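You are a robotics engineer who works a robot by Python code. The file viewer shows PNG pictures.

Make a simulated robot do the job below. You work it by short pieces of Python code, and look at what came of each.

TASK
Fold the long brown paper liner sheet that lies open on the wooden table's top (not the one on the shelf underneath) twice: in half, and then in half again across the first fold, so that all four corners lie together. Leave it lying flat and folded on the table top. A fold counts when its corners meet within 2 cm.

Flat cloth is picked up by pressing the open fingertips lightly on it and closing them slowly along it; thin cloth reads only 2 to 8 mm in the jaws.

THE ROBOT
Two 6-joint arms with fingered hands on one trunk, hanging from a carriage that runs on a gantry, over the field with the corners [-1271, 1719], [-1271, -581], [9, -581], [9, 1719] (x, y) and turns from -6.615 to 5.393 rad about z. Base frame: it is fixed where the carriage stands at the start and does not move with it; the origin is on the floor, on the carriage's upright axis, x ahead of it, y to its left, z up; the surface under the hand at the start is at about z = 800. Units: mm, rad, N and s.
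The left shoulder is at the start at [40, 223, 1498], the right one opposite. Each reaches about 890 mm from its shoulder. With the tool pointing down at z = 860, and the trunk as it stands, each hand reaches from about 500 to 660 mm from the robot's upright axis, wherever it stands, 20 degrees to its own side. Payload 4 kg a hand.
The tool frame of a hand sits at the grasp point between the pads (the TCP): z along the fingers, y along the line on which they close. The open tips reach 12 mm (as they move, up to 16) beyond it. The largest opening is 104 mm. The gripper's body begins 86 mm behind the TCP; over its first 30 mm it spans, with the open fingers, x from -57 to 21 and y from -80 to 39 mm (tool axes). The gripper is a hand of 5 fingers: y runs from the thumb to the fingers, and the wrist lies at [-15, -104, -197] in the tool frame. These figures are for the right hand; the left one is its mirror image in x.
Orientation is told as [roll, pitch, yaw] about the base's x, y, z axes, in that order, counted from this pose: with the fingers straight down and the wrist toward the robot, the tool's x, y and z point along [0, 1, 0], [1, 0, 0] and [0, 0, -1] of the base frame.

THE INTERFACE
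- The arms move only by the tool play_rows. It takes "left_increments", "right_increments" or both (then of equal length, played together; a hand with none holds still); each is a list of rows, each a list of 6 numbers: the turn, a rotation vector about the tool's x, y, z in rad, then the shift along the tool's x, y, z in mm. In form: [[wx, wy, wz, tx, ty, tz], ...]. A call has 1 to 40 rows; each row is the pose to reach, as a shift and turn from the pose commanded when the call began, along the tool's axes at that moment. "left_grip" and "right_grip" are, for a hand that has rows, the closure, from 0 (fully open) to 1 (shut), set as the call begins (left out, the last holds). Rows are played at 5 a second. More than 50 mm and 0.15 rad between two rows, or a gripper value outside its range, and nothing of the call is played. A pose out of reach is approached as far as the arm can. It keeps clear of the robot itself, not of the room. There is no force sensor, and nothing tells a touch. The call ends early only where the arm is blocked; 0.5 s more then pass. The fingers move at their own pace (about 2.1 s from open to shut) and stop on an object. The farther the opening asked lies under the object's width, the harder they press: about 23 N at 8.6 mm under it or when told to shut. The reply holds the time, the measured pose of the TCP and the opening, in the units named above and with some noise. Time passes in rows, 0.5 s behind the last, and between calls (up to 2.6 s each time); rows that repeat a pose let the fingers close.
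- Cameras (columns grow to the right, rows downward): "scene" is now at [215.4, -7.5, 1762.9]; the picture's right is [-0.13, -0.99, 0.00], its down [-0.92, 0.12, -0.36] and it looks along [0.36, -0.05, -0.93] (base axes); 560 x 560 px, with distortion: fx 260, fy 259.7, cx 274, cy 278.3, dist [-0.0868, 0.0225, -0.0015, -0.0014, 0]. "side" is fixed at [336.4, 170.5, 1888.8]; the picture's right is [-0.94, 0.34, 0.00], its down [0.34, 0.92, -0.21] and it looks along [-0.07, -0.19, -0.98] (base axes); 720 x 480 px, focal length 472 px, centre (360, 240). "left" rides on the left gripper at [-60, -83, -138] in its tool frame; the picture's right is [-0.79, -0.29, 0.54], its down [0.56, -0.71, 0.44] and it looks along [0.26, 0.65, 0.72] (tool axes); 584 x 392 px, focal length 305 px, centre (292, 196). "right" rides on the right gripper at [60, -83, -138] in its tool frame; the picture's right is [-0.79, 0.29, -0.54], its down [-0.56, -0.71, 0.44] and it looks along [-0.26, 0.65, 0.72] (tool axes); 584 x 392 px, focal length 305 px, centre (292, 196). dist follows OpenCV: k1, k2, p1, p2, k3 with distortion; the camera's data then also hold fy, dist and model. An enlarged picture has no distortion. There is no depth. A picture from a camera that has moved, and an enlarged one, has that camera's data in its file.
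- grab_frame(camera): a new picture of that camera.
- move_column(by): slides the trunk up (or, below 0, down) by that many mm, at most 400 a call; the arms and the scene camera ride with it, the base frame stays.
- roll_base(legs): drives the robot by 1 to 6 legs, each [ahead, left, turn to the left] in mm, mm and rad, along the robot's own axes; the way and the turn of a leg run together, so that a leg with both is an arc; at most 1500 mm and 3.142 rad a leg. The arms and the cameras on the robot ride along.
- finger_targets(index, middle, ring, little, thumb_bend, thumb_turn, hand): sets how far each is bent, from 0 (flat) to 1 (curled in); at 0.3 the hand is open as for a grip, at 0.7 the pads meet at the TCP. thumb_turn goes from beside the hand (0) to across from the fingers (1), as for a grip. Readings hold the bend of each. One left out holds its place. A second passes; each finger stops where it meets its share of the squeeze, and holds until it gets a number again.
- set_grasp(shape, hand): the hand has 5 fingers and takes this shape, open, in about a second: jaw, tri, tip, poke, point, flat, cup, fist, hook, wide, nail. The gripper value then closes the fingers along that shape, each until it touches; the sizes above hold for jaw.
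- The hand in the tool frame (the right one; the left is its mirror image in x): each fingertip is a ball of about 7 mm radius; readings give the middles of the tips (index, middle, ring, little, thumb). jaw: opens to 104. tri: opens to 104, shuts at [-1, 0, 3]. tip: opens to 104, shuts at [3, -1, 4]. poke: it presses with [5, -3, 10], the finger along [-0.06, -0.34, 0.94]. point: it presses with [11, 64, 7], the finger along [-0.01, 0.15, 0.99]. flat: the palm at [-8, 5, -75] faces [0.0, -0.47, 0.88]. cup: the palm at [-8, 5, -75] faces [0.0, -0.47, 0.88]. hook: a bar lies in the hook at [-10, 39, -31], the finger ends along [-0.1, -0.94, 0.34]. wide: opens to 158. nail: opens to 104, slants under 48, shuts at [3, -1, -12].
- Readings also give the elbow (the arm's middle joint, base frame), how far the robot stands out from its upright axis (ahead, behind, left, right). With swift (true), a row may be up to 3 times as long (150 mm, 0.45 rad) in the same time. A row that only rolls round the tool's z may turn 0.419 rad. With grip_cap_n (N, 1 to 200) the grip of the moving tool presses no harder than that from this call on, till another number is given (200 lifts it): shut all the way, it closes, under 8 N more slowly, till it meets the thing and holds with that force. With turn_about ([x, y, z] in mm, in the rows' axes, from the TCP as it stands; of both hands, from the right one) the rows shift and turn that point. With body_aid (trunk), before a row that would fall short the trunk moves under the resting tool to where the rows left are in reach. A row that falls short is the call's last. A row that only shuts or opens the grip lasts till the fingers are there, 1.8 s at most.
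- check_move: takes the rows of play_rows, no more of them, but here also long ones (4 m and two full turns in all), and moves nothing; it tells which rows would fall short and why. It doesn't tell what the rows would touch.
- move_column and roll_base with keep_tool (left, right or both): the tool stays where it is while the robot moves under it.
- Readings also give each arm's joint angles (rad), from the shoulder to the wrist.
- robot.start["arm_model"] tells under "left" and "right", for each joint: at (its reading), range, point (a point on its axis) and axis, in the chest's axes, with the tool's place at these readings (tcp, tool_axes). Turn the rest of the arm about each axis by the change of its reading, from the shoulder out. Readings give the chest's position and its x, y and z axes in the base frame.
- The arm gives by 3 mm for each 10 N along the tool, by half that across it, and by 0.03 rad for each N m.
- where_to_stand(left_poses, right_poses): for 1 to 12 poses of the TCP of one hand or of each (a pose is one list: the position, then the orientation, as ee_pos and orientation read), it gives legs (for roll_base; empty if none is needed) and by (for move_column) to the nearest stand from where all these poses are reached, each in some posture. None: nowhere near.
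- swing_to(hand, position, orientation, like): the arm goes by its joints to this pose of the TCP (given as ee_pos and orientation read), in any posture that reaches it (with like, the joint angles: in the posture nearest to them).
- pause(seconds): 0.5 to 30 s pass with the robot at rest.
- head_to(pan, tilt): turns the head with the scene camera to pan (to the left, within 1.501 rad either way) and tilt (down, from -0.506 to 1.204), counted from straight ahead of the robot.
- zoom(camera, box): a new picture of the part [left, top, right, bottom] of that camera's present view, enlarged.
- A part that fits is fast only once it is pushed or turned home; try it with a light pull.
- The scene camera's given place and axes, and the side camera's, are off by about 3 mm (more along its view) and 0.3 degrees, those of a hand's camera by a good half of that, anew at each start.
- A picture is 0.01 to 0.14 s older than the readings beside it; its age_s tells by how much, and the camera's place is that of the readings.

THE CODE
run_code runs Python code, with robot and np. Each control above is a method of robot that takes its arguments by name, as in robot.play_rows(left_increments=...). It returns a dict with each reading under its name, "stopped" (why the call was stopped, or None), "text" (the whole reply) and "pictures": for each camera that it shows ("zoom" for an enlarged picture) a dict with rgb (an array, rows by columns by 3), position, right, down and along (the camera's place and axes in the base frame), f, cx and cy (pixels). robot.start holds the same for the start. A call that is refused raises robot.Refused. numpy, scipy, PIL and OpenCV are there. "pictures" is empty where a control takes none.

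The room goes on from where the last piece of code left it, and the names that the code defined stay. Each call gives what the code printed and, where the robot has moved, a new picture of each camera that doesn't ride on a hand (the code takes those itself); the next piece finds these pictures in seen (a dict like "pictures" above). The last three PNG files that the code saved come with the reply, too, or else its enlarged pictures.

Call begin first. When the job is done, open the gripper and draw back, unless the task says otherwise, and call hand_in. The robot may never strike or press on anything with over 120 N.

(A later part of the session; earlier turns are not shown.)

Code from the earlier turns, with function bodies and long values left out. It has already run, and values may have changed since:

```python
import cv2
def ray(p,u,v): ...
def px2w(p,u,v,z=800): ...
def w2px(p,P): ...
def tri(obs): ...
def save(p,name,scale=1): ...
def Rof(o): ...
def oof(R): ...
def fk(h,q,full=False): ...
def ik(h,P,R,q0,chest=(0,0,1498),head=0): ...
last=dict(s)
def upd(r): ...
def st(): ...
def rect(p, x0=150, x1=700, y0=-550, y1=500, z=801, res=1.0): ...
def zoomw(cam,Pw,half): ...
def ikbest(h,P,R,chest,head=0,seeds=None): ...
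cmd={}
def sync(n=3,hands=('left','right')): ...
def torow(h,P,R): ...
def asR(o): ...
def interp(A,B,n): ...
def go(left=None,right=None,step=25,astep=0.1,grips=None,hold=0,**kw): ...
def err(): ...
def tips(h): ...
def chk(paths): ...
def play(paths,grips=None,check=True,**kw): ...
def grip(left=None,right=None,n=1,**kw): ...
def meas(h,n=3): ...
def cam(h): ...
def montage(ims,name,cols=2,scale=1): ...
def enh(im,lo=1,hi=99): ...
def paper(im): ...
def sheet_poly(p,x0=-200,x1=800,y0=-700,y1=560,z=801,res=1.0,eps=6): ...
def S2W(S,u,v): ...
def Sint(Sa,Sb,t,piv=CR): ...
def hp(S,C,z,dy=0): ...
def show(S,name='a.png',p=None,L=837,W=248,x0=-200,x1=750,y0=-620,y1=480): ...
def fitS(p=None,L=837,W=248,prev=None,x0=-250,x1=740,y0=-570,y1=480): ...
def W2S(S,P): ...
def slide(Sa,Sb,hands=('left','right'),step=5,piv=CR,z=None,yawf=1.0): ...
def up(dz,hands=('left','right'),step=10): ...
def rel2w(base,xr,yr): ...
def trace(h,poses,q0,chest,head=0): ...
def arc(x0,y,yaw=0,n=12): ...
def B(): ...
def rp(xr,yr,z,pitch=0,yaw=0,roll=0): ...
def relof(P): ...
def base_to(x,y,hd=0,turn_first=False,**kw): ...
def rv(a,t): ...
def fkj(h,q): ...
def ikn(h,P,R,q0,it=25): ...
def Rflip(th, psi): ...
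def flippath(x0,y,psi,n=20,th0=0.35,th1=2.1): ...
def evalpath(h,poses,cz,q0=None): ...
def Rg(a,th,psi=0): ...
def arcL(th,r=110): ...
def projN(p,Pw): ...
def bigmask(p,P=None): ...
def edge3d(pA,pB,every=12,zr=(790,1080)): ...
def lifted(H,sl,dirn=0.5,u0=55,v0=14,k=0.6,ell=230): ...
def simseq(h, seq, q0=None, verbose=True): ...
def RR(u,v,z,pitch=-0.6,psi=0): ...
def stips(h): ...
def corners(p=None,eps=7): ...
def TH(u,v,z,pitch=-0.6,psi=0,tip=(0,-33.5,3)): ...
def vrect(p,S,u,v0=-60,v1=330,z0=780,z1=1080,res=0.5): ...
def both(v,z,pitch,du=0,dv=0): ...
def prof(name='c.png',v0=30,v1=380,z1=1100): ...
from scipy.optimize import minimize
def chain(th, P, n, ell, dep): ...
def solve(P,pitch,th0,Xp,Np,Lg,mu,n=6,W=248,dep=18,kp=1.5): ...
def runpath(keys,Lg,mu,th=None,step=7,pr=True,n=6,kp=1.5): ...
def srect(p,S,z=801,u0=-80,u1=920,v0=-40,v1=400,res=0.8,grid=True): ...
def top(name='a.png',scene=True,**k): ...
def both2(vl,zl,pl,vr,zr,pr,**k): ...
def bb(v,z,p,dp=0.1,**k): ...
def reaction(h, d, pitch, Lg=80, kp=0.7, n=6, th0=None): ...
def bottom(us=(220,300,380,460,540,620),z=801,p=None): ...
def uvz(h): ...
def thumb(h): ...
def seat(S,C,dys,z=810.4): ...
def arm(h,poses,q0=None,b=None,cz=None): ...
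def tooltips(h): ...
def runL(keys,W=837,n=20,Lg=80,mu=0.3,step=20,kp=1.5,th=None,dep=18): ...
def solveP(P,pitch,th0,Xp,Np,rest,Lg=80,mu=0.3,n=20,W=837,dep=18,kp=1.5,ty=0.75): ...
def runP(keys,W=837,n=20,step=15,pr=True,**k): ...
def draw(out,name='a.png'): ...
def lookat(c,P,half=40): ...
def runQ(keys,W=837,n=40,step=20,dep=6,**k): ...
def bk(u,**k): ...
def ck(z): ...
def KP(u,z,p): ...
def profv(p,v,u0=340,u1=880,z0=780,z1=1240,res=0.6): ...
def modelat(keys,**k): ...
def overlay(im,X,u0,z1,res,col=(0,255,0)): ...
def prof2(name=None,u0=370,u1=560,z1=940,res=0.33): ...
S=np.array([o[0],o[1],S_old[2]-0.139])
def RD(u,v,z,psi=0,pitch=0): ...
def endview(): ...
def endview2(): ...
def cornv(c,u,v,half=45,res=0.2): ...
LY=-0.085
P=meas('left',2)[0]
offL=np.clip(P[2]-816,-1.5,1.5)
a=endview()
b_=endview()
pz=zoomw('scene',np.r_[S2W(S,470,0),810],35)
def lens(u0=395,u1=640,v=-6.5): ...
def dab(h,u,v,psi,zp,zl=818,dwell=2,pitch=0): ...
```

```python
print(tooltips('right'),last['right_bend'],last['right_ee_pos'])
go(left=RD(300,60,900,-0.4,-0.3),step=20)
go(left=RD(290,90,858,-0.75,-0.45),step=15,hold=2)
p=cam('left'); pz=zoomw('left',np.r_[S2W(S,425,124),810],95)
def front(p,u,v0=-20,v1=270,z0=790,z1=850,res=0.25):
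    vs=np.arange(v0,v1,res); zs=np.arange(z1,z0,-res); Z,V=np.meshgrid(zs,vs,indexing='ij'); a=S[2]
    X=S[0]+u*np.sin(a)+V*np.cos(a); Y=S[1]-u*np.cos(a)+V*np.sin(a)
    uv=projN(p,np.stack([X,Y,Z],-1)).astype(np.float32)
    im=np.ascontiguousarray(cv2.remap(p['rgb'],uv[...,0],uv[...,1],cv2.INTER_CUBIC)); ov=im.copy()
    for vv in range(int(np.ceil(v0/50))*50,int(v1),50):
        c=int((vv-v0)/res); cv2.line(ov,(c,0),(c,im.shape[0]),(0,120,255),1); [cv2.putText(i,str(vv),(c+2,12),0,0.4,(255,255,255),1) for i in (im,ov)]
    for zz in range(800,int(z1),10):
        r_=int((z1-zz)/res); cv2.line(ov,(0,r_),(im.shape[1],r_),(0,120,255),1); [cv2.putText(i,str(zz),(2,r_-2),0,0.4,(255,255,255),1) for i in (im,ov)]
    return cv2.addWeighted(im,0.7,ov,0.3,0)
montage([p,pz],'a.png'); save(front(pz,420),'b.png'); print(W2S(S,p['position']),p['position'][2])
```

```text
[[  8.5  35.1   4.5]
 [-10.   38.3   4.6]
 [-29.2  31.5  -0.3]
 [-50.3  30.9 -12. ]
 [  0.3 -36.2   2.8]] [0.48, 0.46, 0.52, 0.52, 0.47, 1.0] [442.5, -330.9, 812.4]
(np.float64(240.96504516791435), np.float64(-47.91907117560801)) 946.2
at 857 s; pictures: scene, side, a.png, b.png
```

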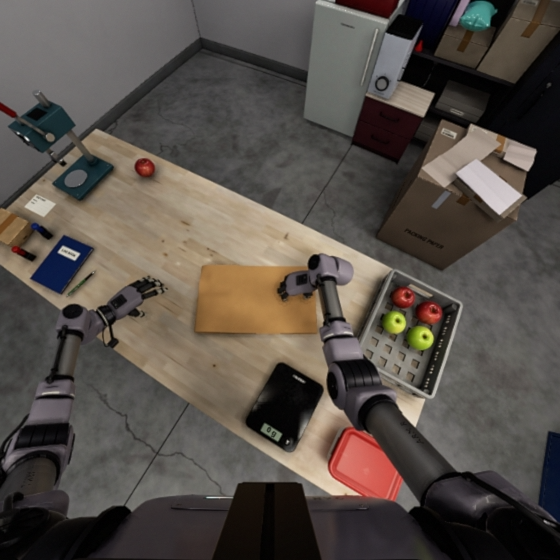

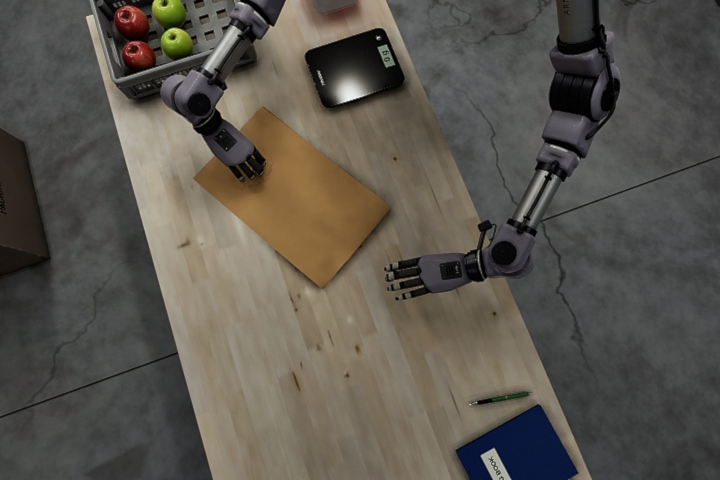

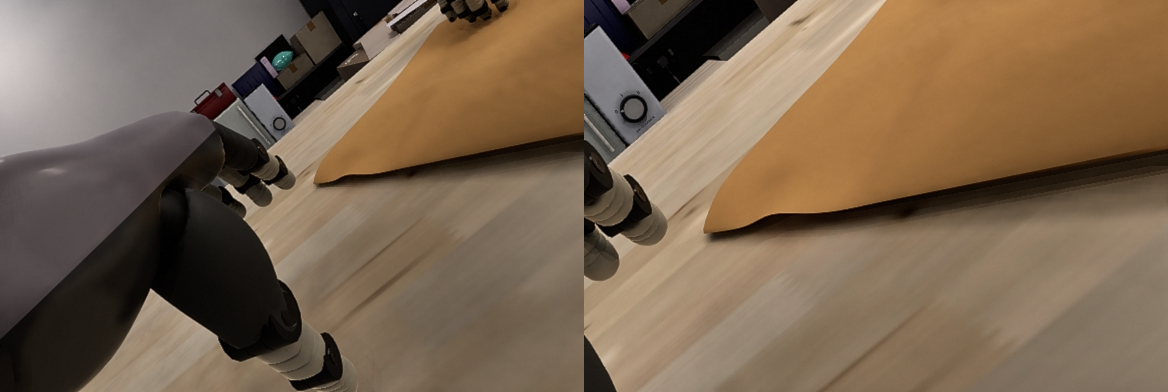

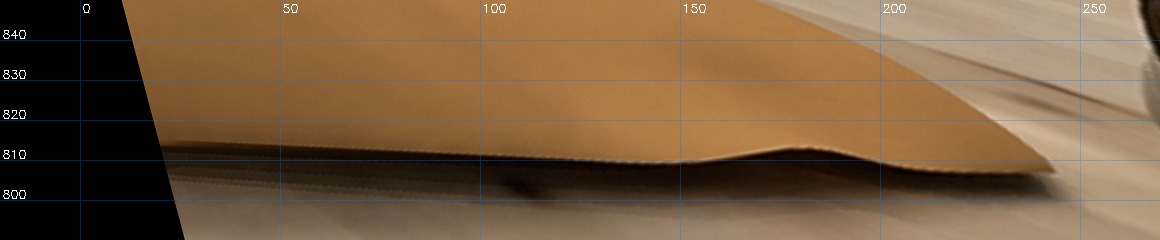

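```python
go(left=RD(380,100,900,LY),step=20)
go(left=RD(445,76,850,LY),step=15,grip_cap_n=200)
go(left=RD(440,76,818,LY),step=6)
i0=lens()
for v in (68,88,108):
    z=dab('left',430,v,LY,802,dwell=15); print(v,z,tooltips('left')[[0,1,4]].tolist())
go(left=RD(430,100,835,LY),step=8)
go(left=RD(380,123,930,LY),step=20,hold=1)
i1=lens()
go(left=RD(300,60,900,-0.4,-0.3),step=20)
go(left=RD(290,70,858,-0.9,-0.45),step=15,hold=2)
pz=zoomw('left',np.r_[S2W(S,425,110),810],120)
montage([i1,front(pz,420)],'a.png',cols=1)
```

```text
68 810.3 [[-11.0, 57.7, 2.7], [10.6, 58.7, 3.7], [1.2, -58.9, 2.0]]
88 809.6 [[-11.0, 57.7, 2.7], [10.2, 60.1, 4.1], [0.0, -59.1, 1.5]]
108 810.6 [[-11.0, 57.7, 2.7], [10.3, 58.4, 4.5], [0.3, -58.7, 1.4]]
at 895 s; pictures: scene, side, a.png
```

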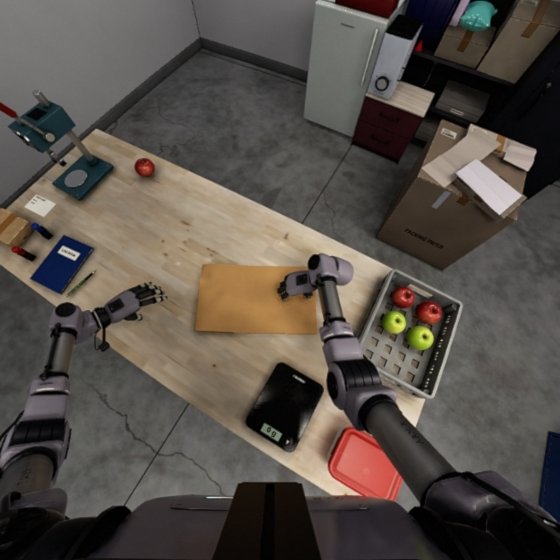

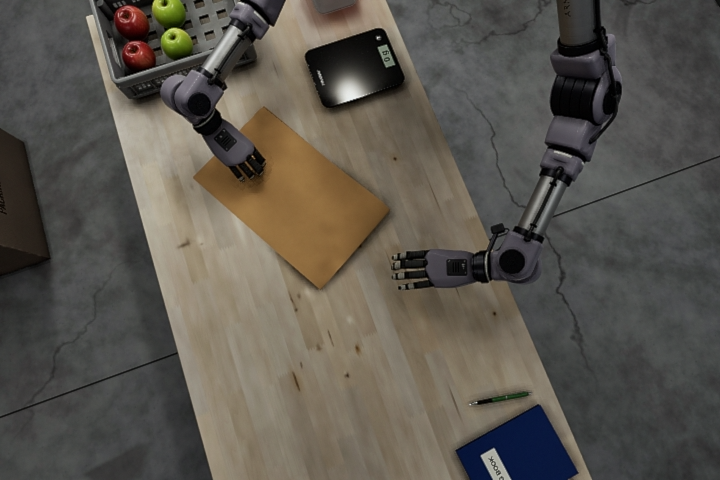

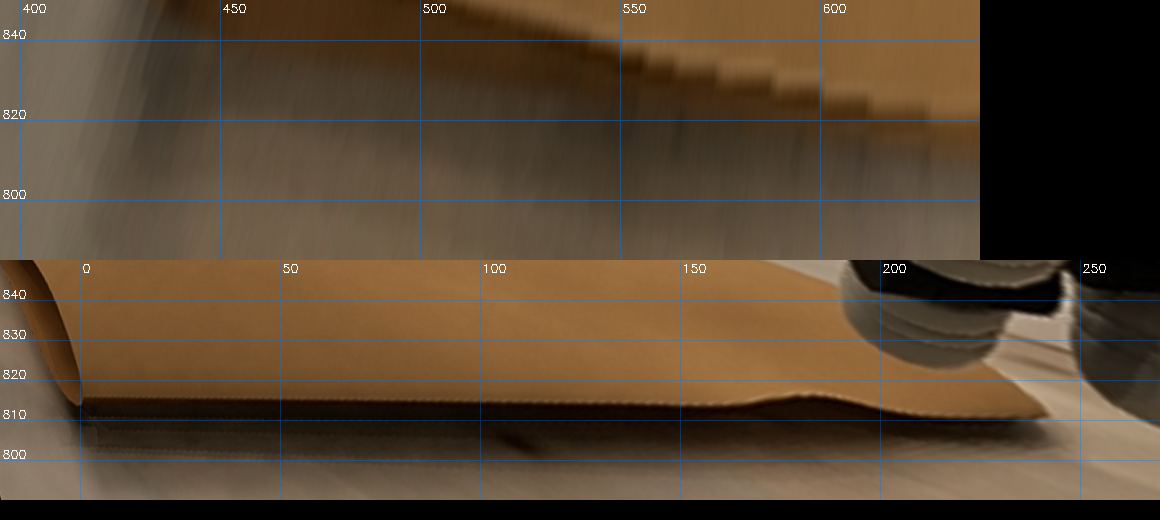

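```python
def fitF(prev,L=419,W=248):
    # fit of the folded piece; returns frame with right end at u=837
    p=zoomw('side',np.r_[S2W(prev,630,124),800],125)
    Sf,dim=fitS(p,L=L,W=W,prev=prev); o=S2W(Sf,L-837,0); return np.array([o[0],o[1],Sf[2]]),dim
Sf,dim=fitF(S); print(Sf,dim,S)
VIEW=lambda: RD(370,-25,862,-0.5,-0.35)
go(left=RD(330,20,890,-0.6,-0.35),step=20)
go(left=VIEW(),step=15,hold=2)
S=Sf
pz=zoomw('left',np.r_[S2W(S,500,0),815],110)
montage([profv(pz,0,u0=395,u1=660,z0=790,z1=850,res=0.22),pz,endview()],'a.png',cols=1)
```

```text
[-40.062 278.931   0.512] (420.96551513671875, 259.24822998046875) [-46.187 275.144   0.52 ]
at 904 s; pictures: scene, side, a.png
```

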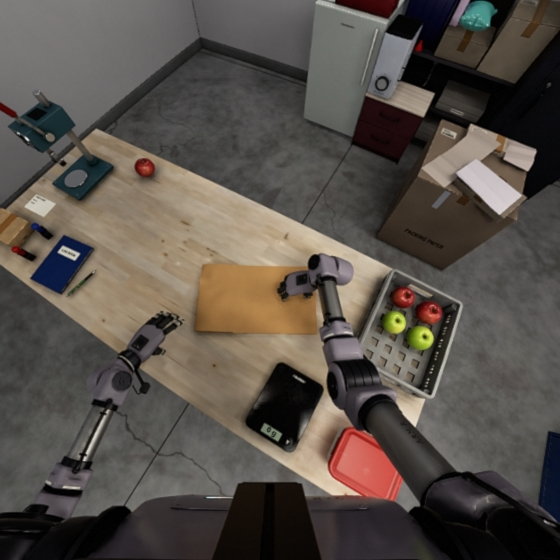

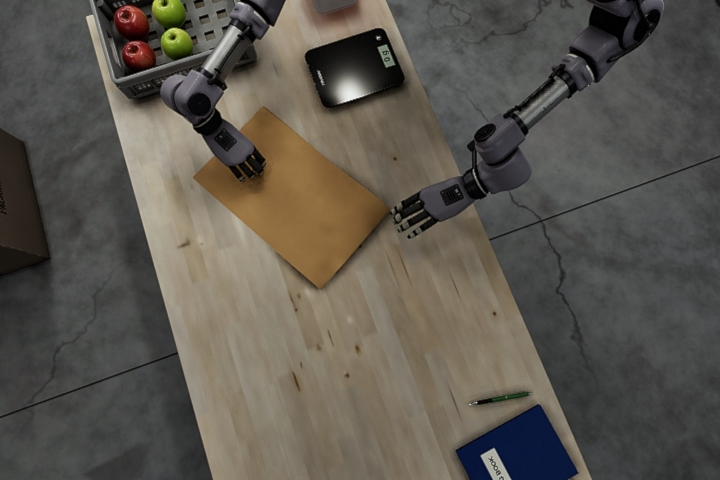

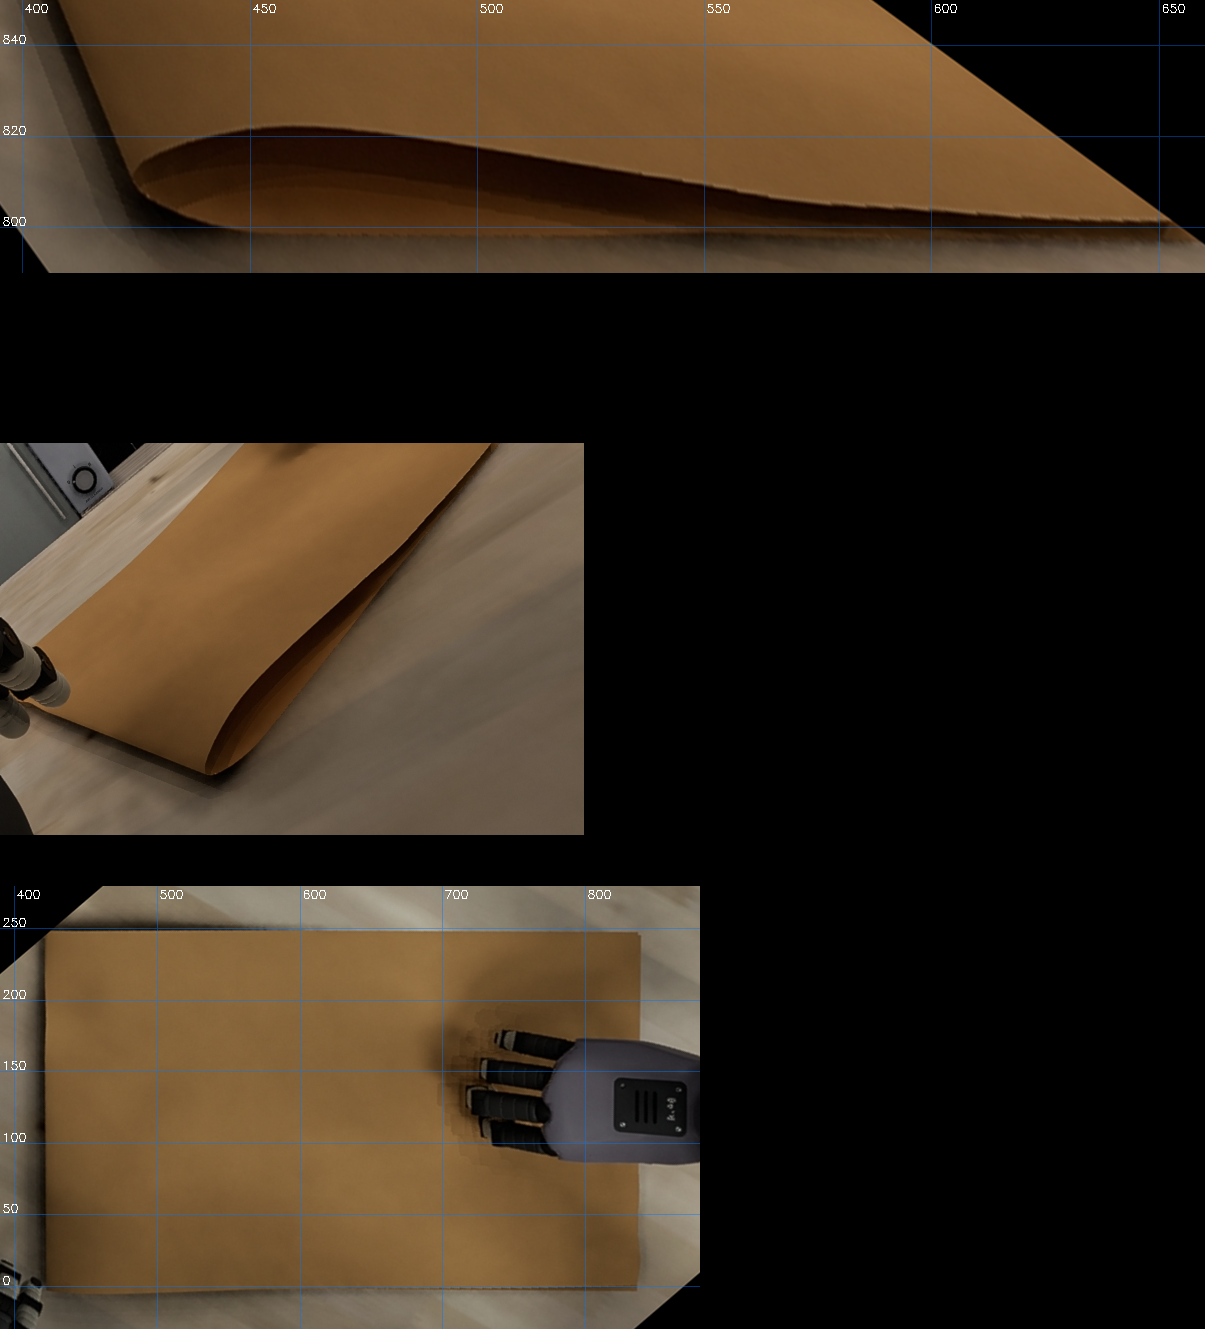

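```python
pz=zoomw('left',np.r_[S2W(S,440,0),812],38)
im=profv(pz,0,u0=410,u1=480,z0=792,z1=830,res=0.06)
montage([enh(im) if False else np.clip(im.astype(float)*1.7,0,255).astype(np.uint8),np.clip(pz['rgb']*1.7,0,255).astype(np.uint8)],'a.png',cols=1)
```

```text
at 906 s; pictures: a.png
```

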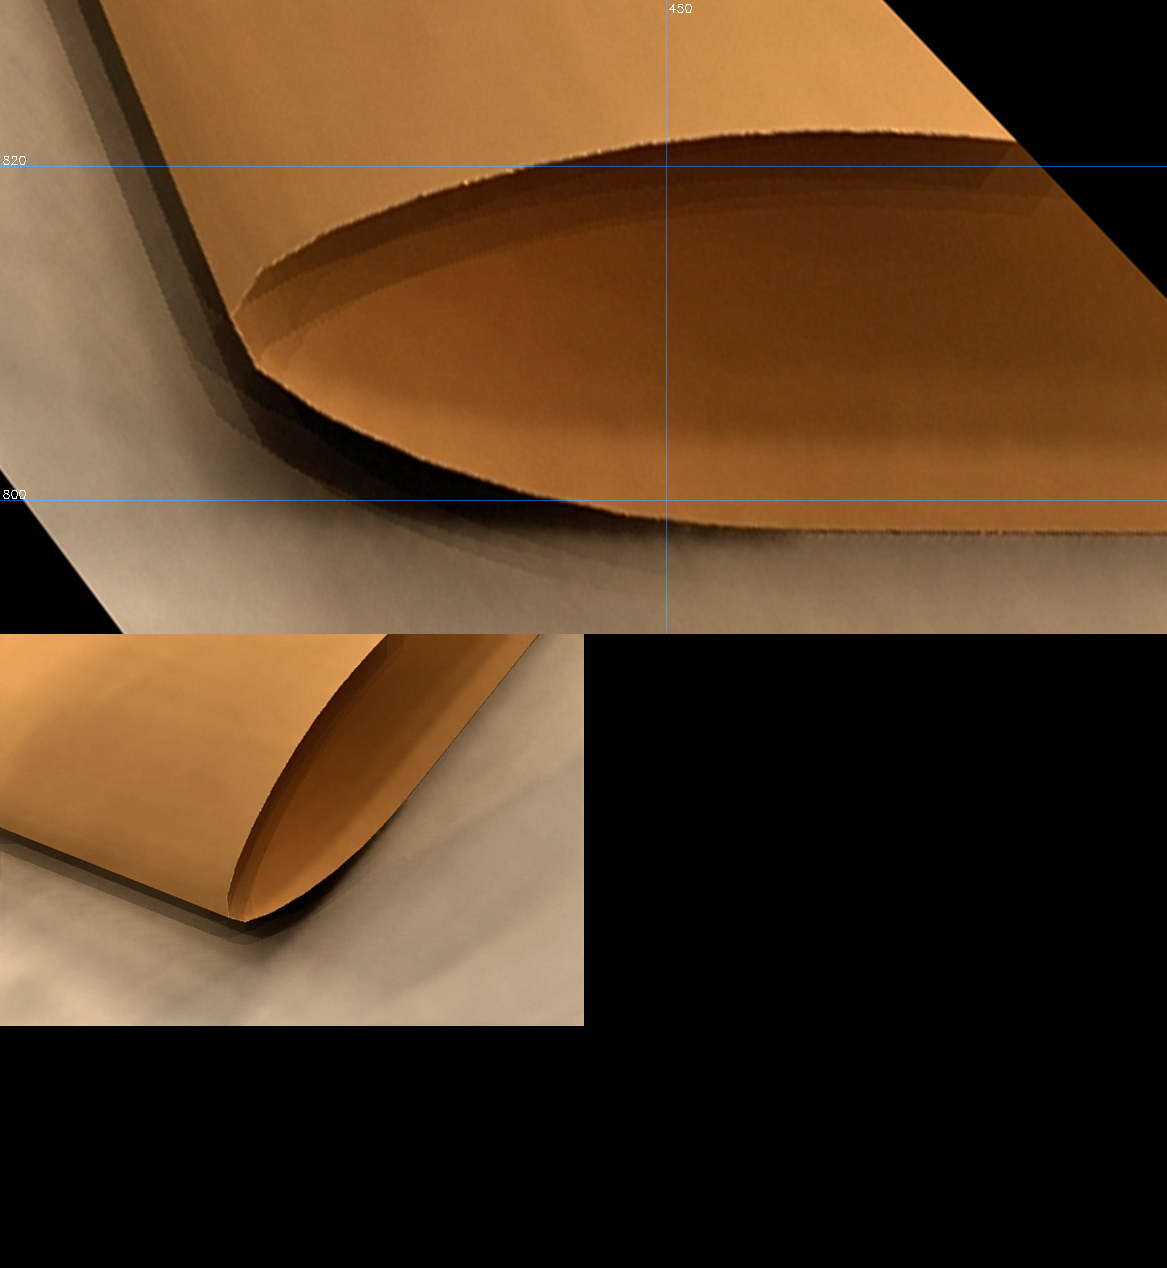

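```python
def relax(th,rest,Lg,ell,kfac=None):
    # chain starts at far end of the bottom layer (flat, fixed), th measured from +x, ccw; returns equilibrium with floor and top-over-bottom (floor only)
    n=len(th); w=np.ones(n+1)*ell; w[[0,-1]]/=2; k=Lg**3/ell*(np.ones(n-1) if kfac is None else kfac); kc=2000.
    def E(x):
        th=x[:-1]; z=x[-1]*50+np.r_[0,np.cumsum(ell*np.sin(th))]; pen=np.minimum(z,0); d=np.diff(th)-rest
        e=w@z+0.5*np.sum(k*d*d)+0.5*kc*pen@pen
        F=w+kc*pen; C=np.cumsum(F[::-1])[::-1]; g=ell*np.cos(th)*C[1:]; g[1:]+=k*d; g[:-1]-=k*d
        return e/1000,np.r_[g,50*C[0]]/1000
    x=minimize(E,np.r_[th,0],jac=True,method='BFGS',options=dict(maxiter=2000)).x; th=x[:-1]
    return th,np.stack([np.r_[0,np.cumsum(ell*np.cos(th))],x[-1]*50+np.r_[0,np.cumsum(ell*np.sin(th))]],-1)
for Lg in (55,62,70,78):
    th=np.r_[np.zeros(18),np.linspace(0,np.pi,6),np.ones(16)*np.pi]
    t_,X=relax(th,np.zeros(39),Lg,20.9); print('Lg',Lg,'loop h %.0f'%X[:,1].max(),'max hinge',np.degrees(np.diff(t_)).max().round())
    for r0 in (60,90,110,130,150):
        rest=np.zeros(39); rest[19]=np.radians(r0); th=np.r_[np.zeros(20),np.ones(20)*np.pi]
        t_,X=relax(th,rest,Lg,20.9)
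        r2=np.zeros(11); r2[5]=np.radians(r0); t2,X2=relax(np.r_[np.zeros(6),np.ones(6)*np.pi],r2,Lg,20.7)
        print('   rest',r0,'lens h %.0f apex z %.0f'%(X[:,1].max(),X[20,1]),np.degrees(np.diff(t_))[17:24].round(),'| flap: h %.0f tip z %.0f gap %.0f'%(X2[:,1].max(),X2[-1,1],np.linalg.norm(X2[-1]-X2[0])))
```

```text
Lg 55 loop h 49 max hinge 55.0
   rest 60 lens h 29 apex z 14 [  6.  30. 107.  33.  18.   7.  -1.] | flap: h 31 tip z -0 gap 7
   rest 90 lens h 18 apex z 8 [  0.  22. 130.  26.  13.   4.  -2.] | flap: h 20 tip z -0 gap 4
   rest 110 lens h 13 apex z 6 [  0.  17. 144.  20.   9.   1.  -3.] | flap: h 14 tip z -0 gap 2
   rest 130 lens h 8 apex z 4 [  0.  12. 157.  15.   5.  -1.  -4.] | flap: h 8 tip z -0 gap 0
   rest 150 lens h 4 apex z 2 [  0.   6. 169.   9.   2.  -2.  -3.] | flap: h 4 tip z -0 gap 0
Lg 62 loop h 54 max hinge 49.0
   rest 60 lens h 33 apex z 17 [ 11.  29. 101.  30.  19.   9.   2.] | flap: h 8 tip z -0 gap 246
   rest 90 lens h 22 apex z 11 [  5.  22. 125.  24.  14.   6.  -0.] | flap: h 24 tip z -0 gap 4
   rest 110 lens h 15 apex z 7 [  2.  17. 140.  20.  10.   3.  -1.] | flap: h 17 tip z -0 gap 2
   rest 130 lens h 9 apex z 4 [  0.  12. 154.  14.   7.   1.  -2.] | flap: h 10 tip z -0 gap 1
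   rest 150 lens h 5 apex z 2 [  0.   7. 167.   9.   3.  -1.  -2.] | flap: h 5 tip z -0 gap 0
Lg 70 loop h 63 max hinge 42.0
   rest 60 lens h 38 apex z 19 [13. 27. 97. 29. 19. 11.  5.] | flap: h 9 tip z -0 gap 245
   rest 90 lens h 26 apex z 13 [  8.  21. 121.  22.  14.   7.   2.] | flap: h 124 tip z 124 gap 179
   rest 110 lens h 18 apex z 9 [  5.  17. 137.  18.  11.   5.   0.] | flap: h 19 tip z -0 gap 2
   rest 130 lens h 11 apex z 5 [  1.  12. 152.  14.   7.   2.  -1.] | flap: h 12 tip z -0 gap 1
   rest 150 lens h 5 apex z 3 [  0.   7. 165.   9.   4.   0.  -2.] | flap: h 6 tip z -0 gap 0
Lg 78 loop h 70 max hinge 39.0
   rest 60 lens h 42 apex z 21 [15. 26. 93. 27. 19. 12.  6.] | flap: h 10 tip z 2 gap 244
   rest 90 lens h 29 apex z 14 [ 10.  20. 118.  21.  14.   8.   4.] | flap: h 124 tip z 124 gap 176
   rest 110 lens h 21 apex z 11 [  7.  16. 134.  17.  11.   6.   2.] | flap: h 52 tip z 52 gap 53
   rest 130 lens h 13 apex z 7 [  3.  12. 149.  13.   8.   3.   0.] | flap: h 14 tip z -0 gap 1
   rest 150 lens h 6 apex z 3 [  0.   7. 164.   8.   4.   1.  -1.] | flap: h 7 tip z -0 gap 0
at 906 s; pictures: none, as the robot has not moved
```

```python
def viewlens():
    go(left=RD(380,20,890,-0.4,-0.2),step=15)
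    go(left=VIEW(),step=15,hold=2)
    pz=zoomw('left',np.r_[S2W(S,470,0),812],75)
    return np.clip(profv(pz,0,u0=405,u1=580,z0=792,z1=835,res=0.14)*1.5,0,255).astype(np.uint8)
pz=zoomw('left',np.r_[S2W(S,470,0),812],75); L0=np.clip(profv(pz,0,u0=405,u1=580,z0=792,z1=835,res=0.14)*1.5,0,255).astype(np.uint8)
go(left=RD(400,40,890,LY),step=15)
go(left=RD(445,80,850,LY),step=15)
go(left=RD(434,80,818,LY),step=6)
go(left=RD(434,80,806.5,LY),step=3,hold=2)
print(stips('left'))
a=zoomw('scene',np.r_[S2W(S,430,20),805],25); b_=zoomw('right',np.r_[S2W(S,430,20),805],40); c_=robot.zoom(camera='left',box=[270,280,437,392])['pictures']['zoom']
upd(robot.pause(seconds=30)); upd(robot.pause(seconds=30))
go(left=RD(434,80,840,LY),step=6)
L1=viewlens()
montage([L0,L1],'a.png',cols=1); montage([a,b_,c_],'b.png',cols=3)
```

```text
[[448.0, 139.0, 809.0], [428.0, 140.0, 808.0], [406.0, 144.0, 812.0], [382.0, 140.0, 830.0], [427.0, 24.0, 809.0]]
at 985 s; pictures: scene, side, a.png, b.png
```

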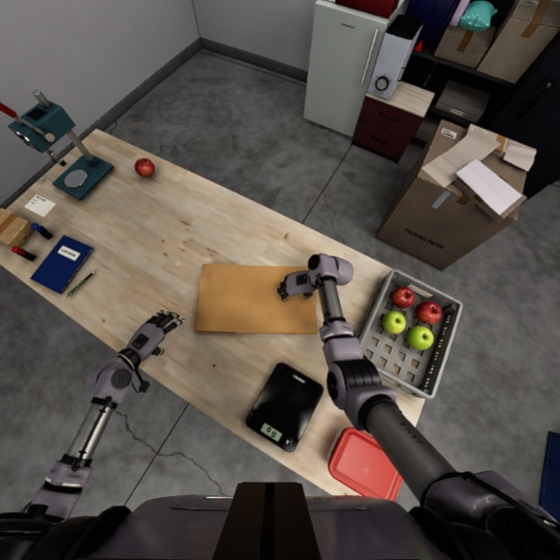

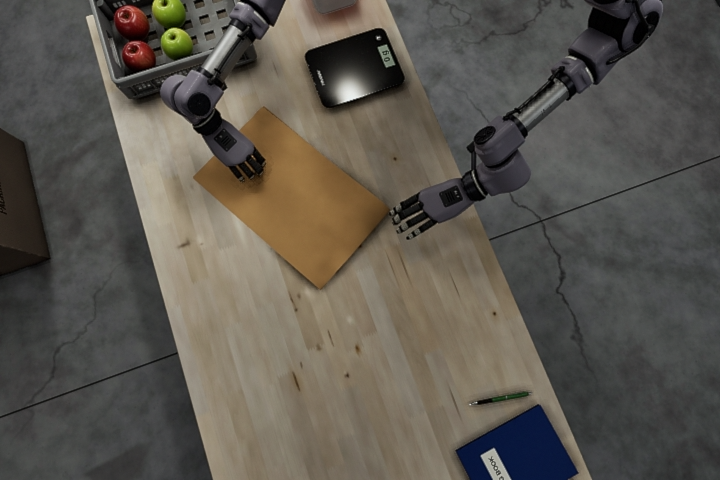

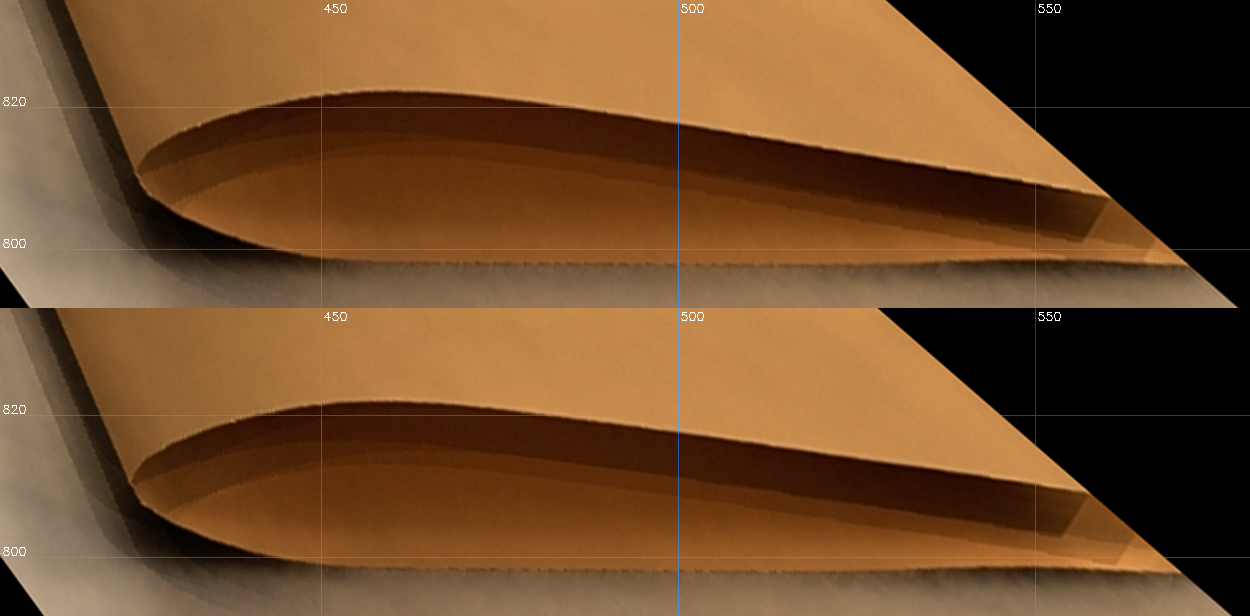

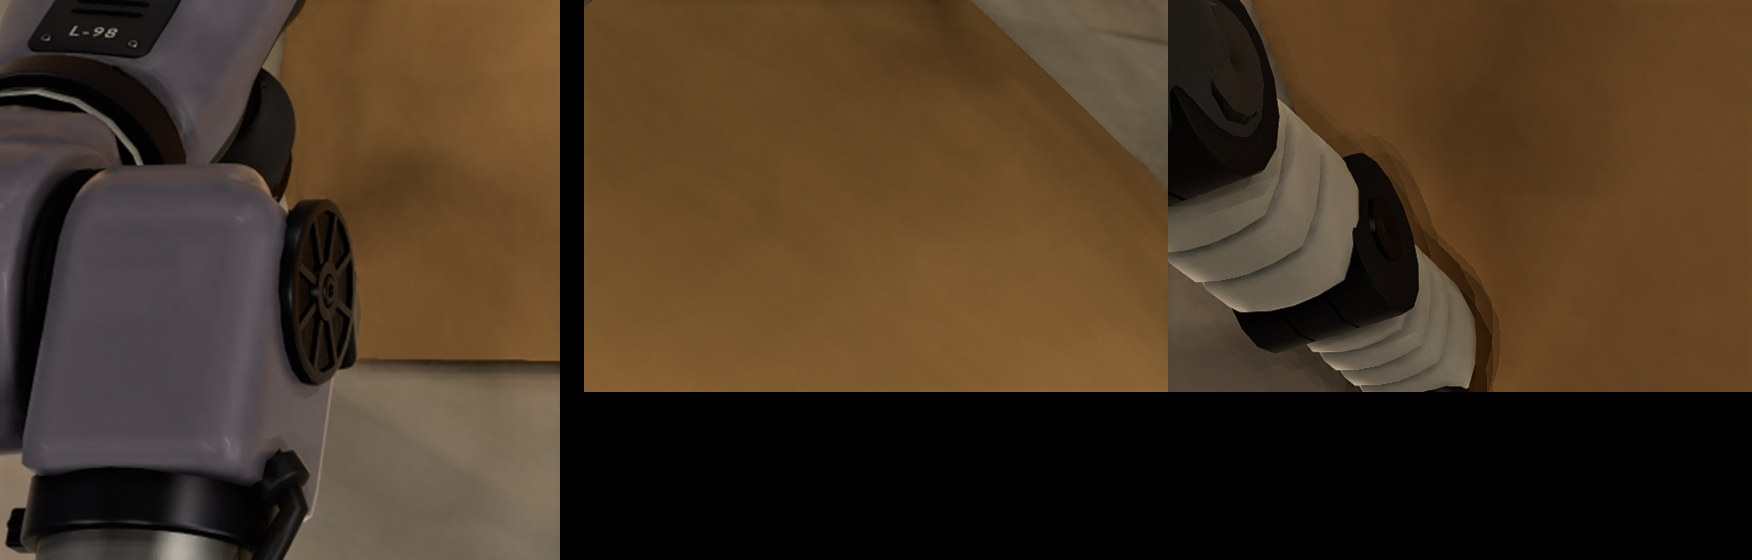

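```python
go(left=RD(400,40,890,LY),step=15)
go(left=RD(450,70,850,LY),step=15)
go(left=RD(447,66,818,LY),step=6)
for v in (64,85,106,127,148,169):
    z=dab('left',446,v,LY,806.5,dwell=2); print(v,z)
go(left=RD(446,169,845,LY),step=8)
L2=viewlens()
go(left=RD(300,60,900,-0.4,-0.3),step=20)
go(left=RD(290,70,858,-0.9,-0.45),step=15,hold=2)
pz=zoomw('left',np.r_[S2W(S,425,110),810],120)
montage([L1,L2,front(pz,422)],'a.png',cols=1)
```

```text
64 810.8
85 810.5
106 810.3
127 812.0
148 812.1
169 811.3
at 1026 s; pictures: scene, side, a.png
```

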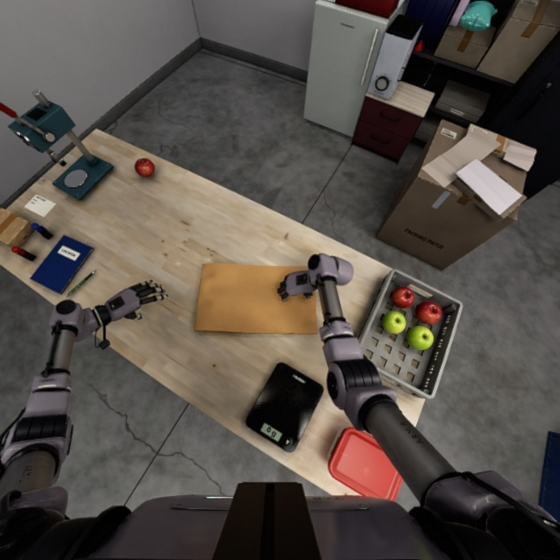

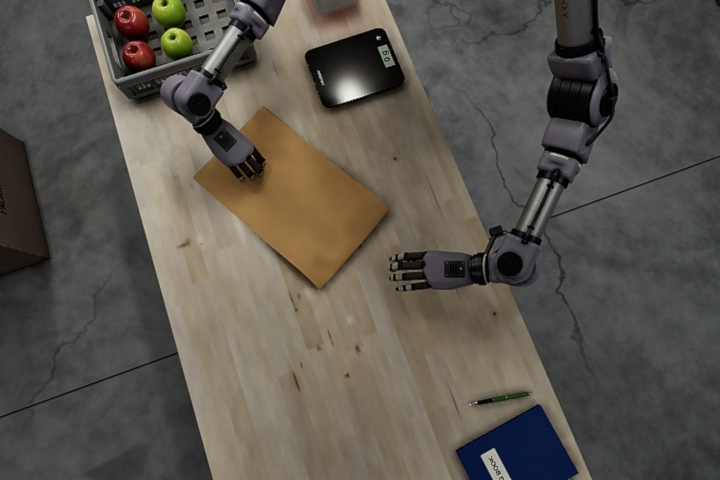

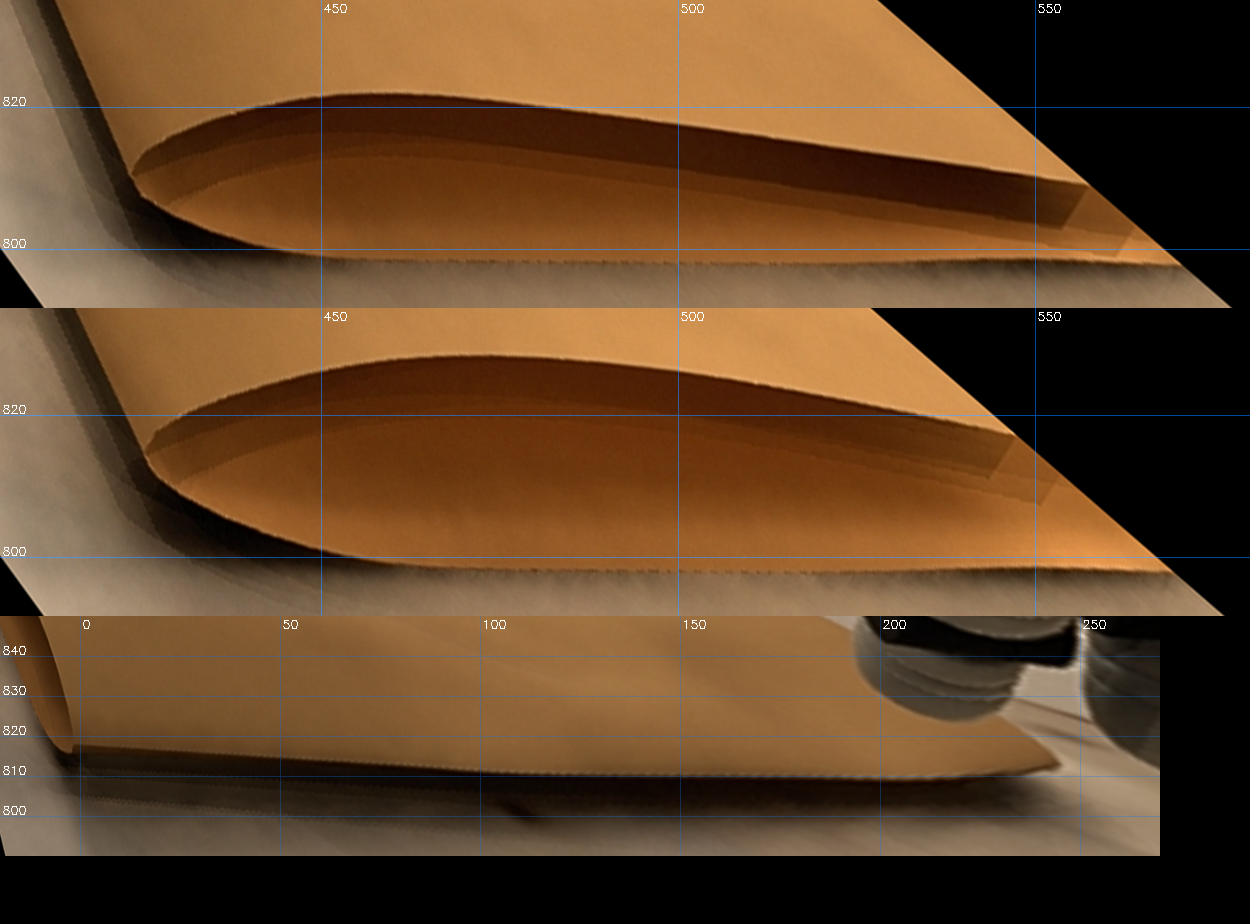

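```python
go(left=RD(380,60,910,LY),step=20)
upd(robot.set_grasp(shape='poke',hand='left')); print(tooltips('left'))
def PK(u,v,z,psi=LY,pitch=0):
    P,R=RD(u,v,z,psi,pitch); return (P-R@np.array([-5,-3,3.0]),R)   # z = ball centre
go(left=PK(450,12,850),step=15)
go(left=PK(436,12,814),step=5)
def poke(u,v,zp,zl=814,dwell=3):
    A=PK(u,v,zl); Bp=PK(u,v,zp); n=max(1,int(np.ceil(np.linalg.norm(A[0]-cmd['left'][0])/8)))
    play({'left':interp(cmd['left'],A,n)+[A]+interp(A,Bp,5)+[Bp]*dwell})
    t=tips('left')[0]; out=(np.round(np.r_[W2S(S,t),t[2]],1),round(last['left_ee_pos'][2]-Bp[0][2],1))
    play({'left':interp(Bp,A,3)},check=False); return out
for u,v in ((426,10),(426,31),(426,52)):
    print(poke(u,v,797))
go(left=PK(430,52,850),step=8)
L3=viewlens()
montage([L2,L3],'a.png',cols=1)
```

```text
[[ -6.    5.5   5.2]
 [  9.9  -3.1 -42.1]
 [ 25.3  -7.  -49.5]
 [ 42.   -9.2 -56.5]
 [-11.3   0.7 -38.4]]
(array([425.3,  14.1, 808.4]), np.float64(9.9))
(array([426.3,  34.9, 806.6]), np.float64(8.6))
clock: 1047.0
left_ee_pos: [220.6, -58.0, 810.2]
left_orientation: [-0.003, -0.011, 0.424]
left_gripper_width: 0.1
left_shape: poke
left_bend: [0.72, 0.93, 0.95, 0.96, 1.0, 1.0]
left_fingertips: [[-5.6, -4.1, 1.7], [10.9, -4.4, -46.5], [25.9, -7.3, -55.0], [41.7, -10.5, -61.4], [-6.7, -3.2, -41.8]]
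left_joint angles: [-0.14, 0.03, 0.0, 1.592, 0.112, -0.799, -0.133]
left_elbow: [-116.4, -291.6, 1079.0]
right_ee_pos: [444.5, -330.6, 812.4]
right_orientation: [-0.002, -0.001, 2.093]
right_gripper_width: 57.3
right_shape: jaw
right_bend: [0.48, 0.47, 0.52, 0.52, 0.47, 1.0]
right_fingertips: [[8.5, 35.1, 4.5], [-9.8, 36.8, 3.5], [-29.2, 31.5, -0.3], [-50.3, 30.9, -12.0], [0.0, -36.4, 3.4]]
right_joint angles: [0.422, -0.169, 0.0, 0.983, 0.497, -1.388, -1.593]
right_elbow: [241.1, -547.1, 1125.8]
left joints allow a turn about the tool's z of: [2.793, -1.396]
trunk travel left (down, up): [-595.0, 205.0]
robot x, y, heading: [-18.4, -508.7, 0.519]
stands out: [552.0, 94.0, 335.0, 287.0]
chest position: [-18.9, -506.5, 1422.7]
chest axes: [[0.8677, 0.4971, 0.001], [-0.4971, 0.8677, 0.0001], [-0.0008, -0.0006, 1.0]]
head pan, tilt: [0.0, 1.201]
Traceback (most recent call last):
  File "code136", line 13, in <module>
    print(poke(u,v,797))
          ~~~~^^^^^^^^^
  File "code136", line 9, in poke
    play({'left':interp(cmd['left'],A,n)+[A]+interp(A,Bp,5)+[Bp]*dwell})
    ~~~~^^^^^^^^^^^^^^^^^^^^^^^^^^^^^^^^^^^^^^^^^^^^^^^^^^^^^^^^^^^^^^^^
  File "code9", line 22, in play
    print(r['text']); sync(); raise RuntimeError('stopped %s %s'%(odd,big))
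                              ^^^^^^^^^^^^^^^^^^^^^^^^^^^^^^^^^^^^^^^^^^^^^
RuntimeError: stopped [] ['left']
at 1049 s; pictures: scene, side
```

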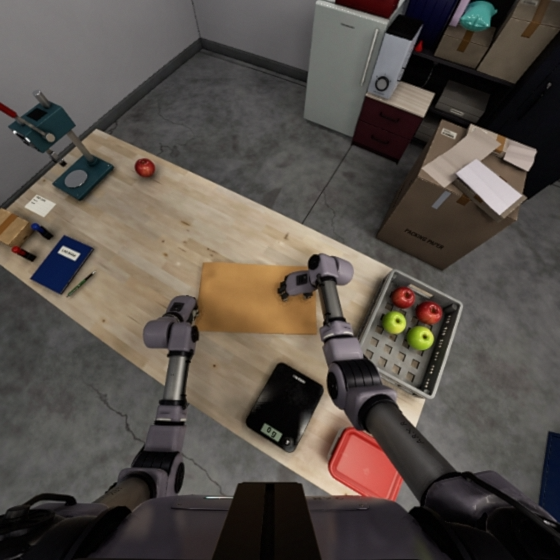

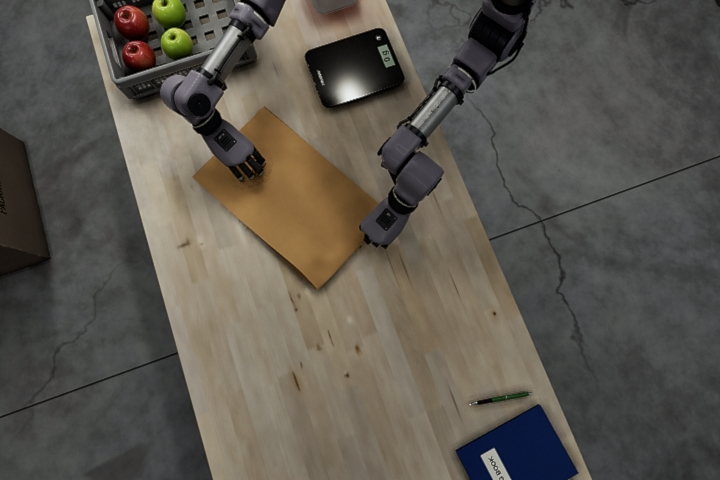

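```python
P,R=cmd['left']
r=upd(robot.play_rows(left_increments=[torow('left',P+[0,0,dz],R) for dz in (5,10,18,30,45,60,60)]))
sync(hands=('left',)); print(uvz('left'))
go(left=RD(340,40,900,-0.4,-0.3),step=15)
Sf,dim=fitF(S); print(Sf,dim,S); S=Sf
L3=viewlens()
go(left=RD(300,60,900,-0.4,-0.3),step=20)
go(left=RD(290,70,858,-0.9,-0.45),step=15,hold=2)
pz=zoomw('left',np.r_[S2W(S,425,110),810],120)
montage([L2,L3,front(pz,422),endview()],'a.png',cols=1)
```

```text
[420.6  56.6 861. ]
[-18.072 295.455   0.475] (421.6494445800781, 261.45062255859375) [-40.062 278.931   0.512]
at 1060 s; pictures: scene, side, a.png
```

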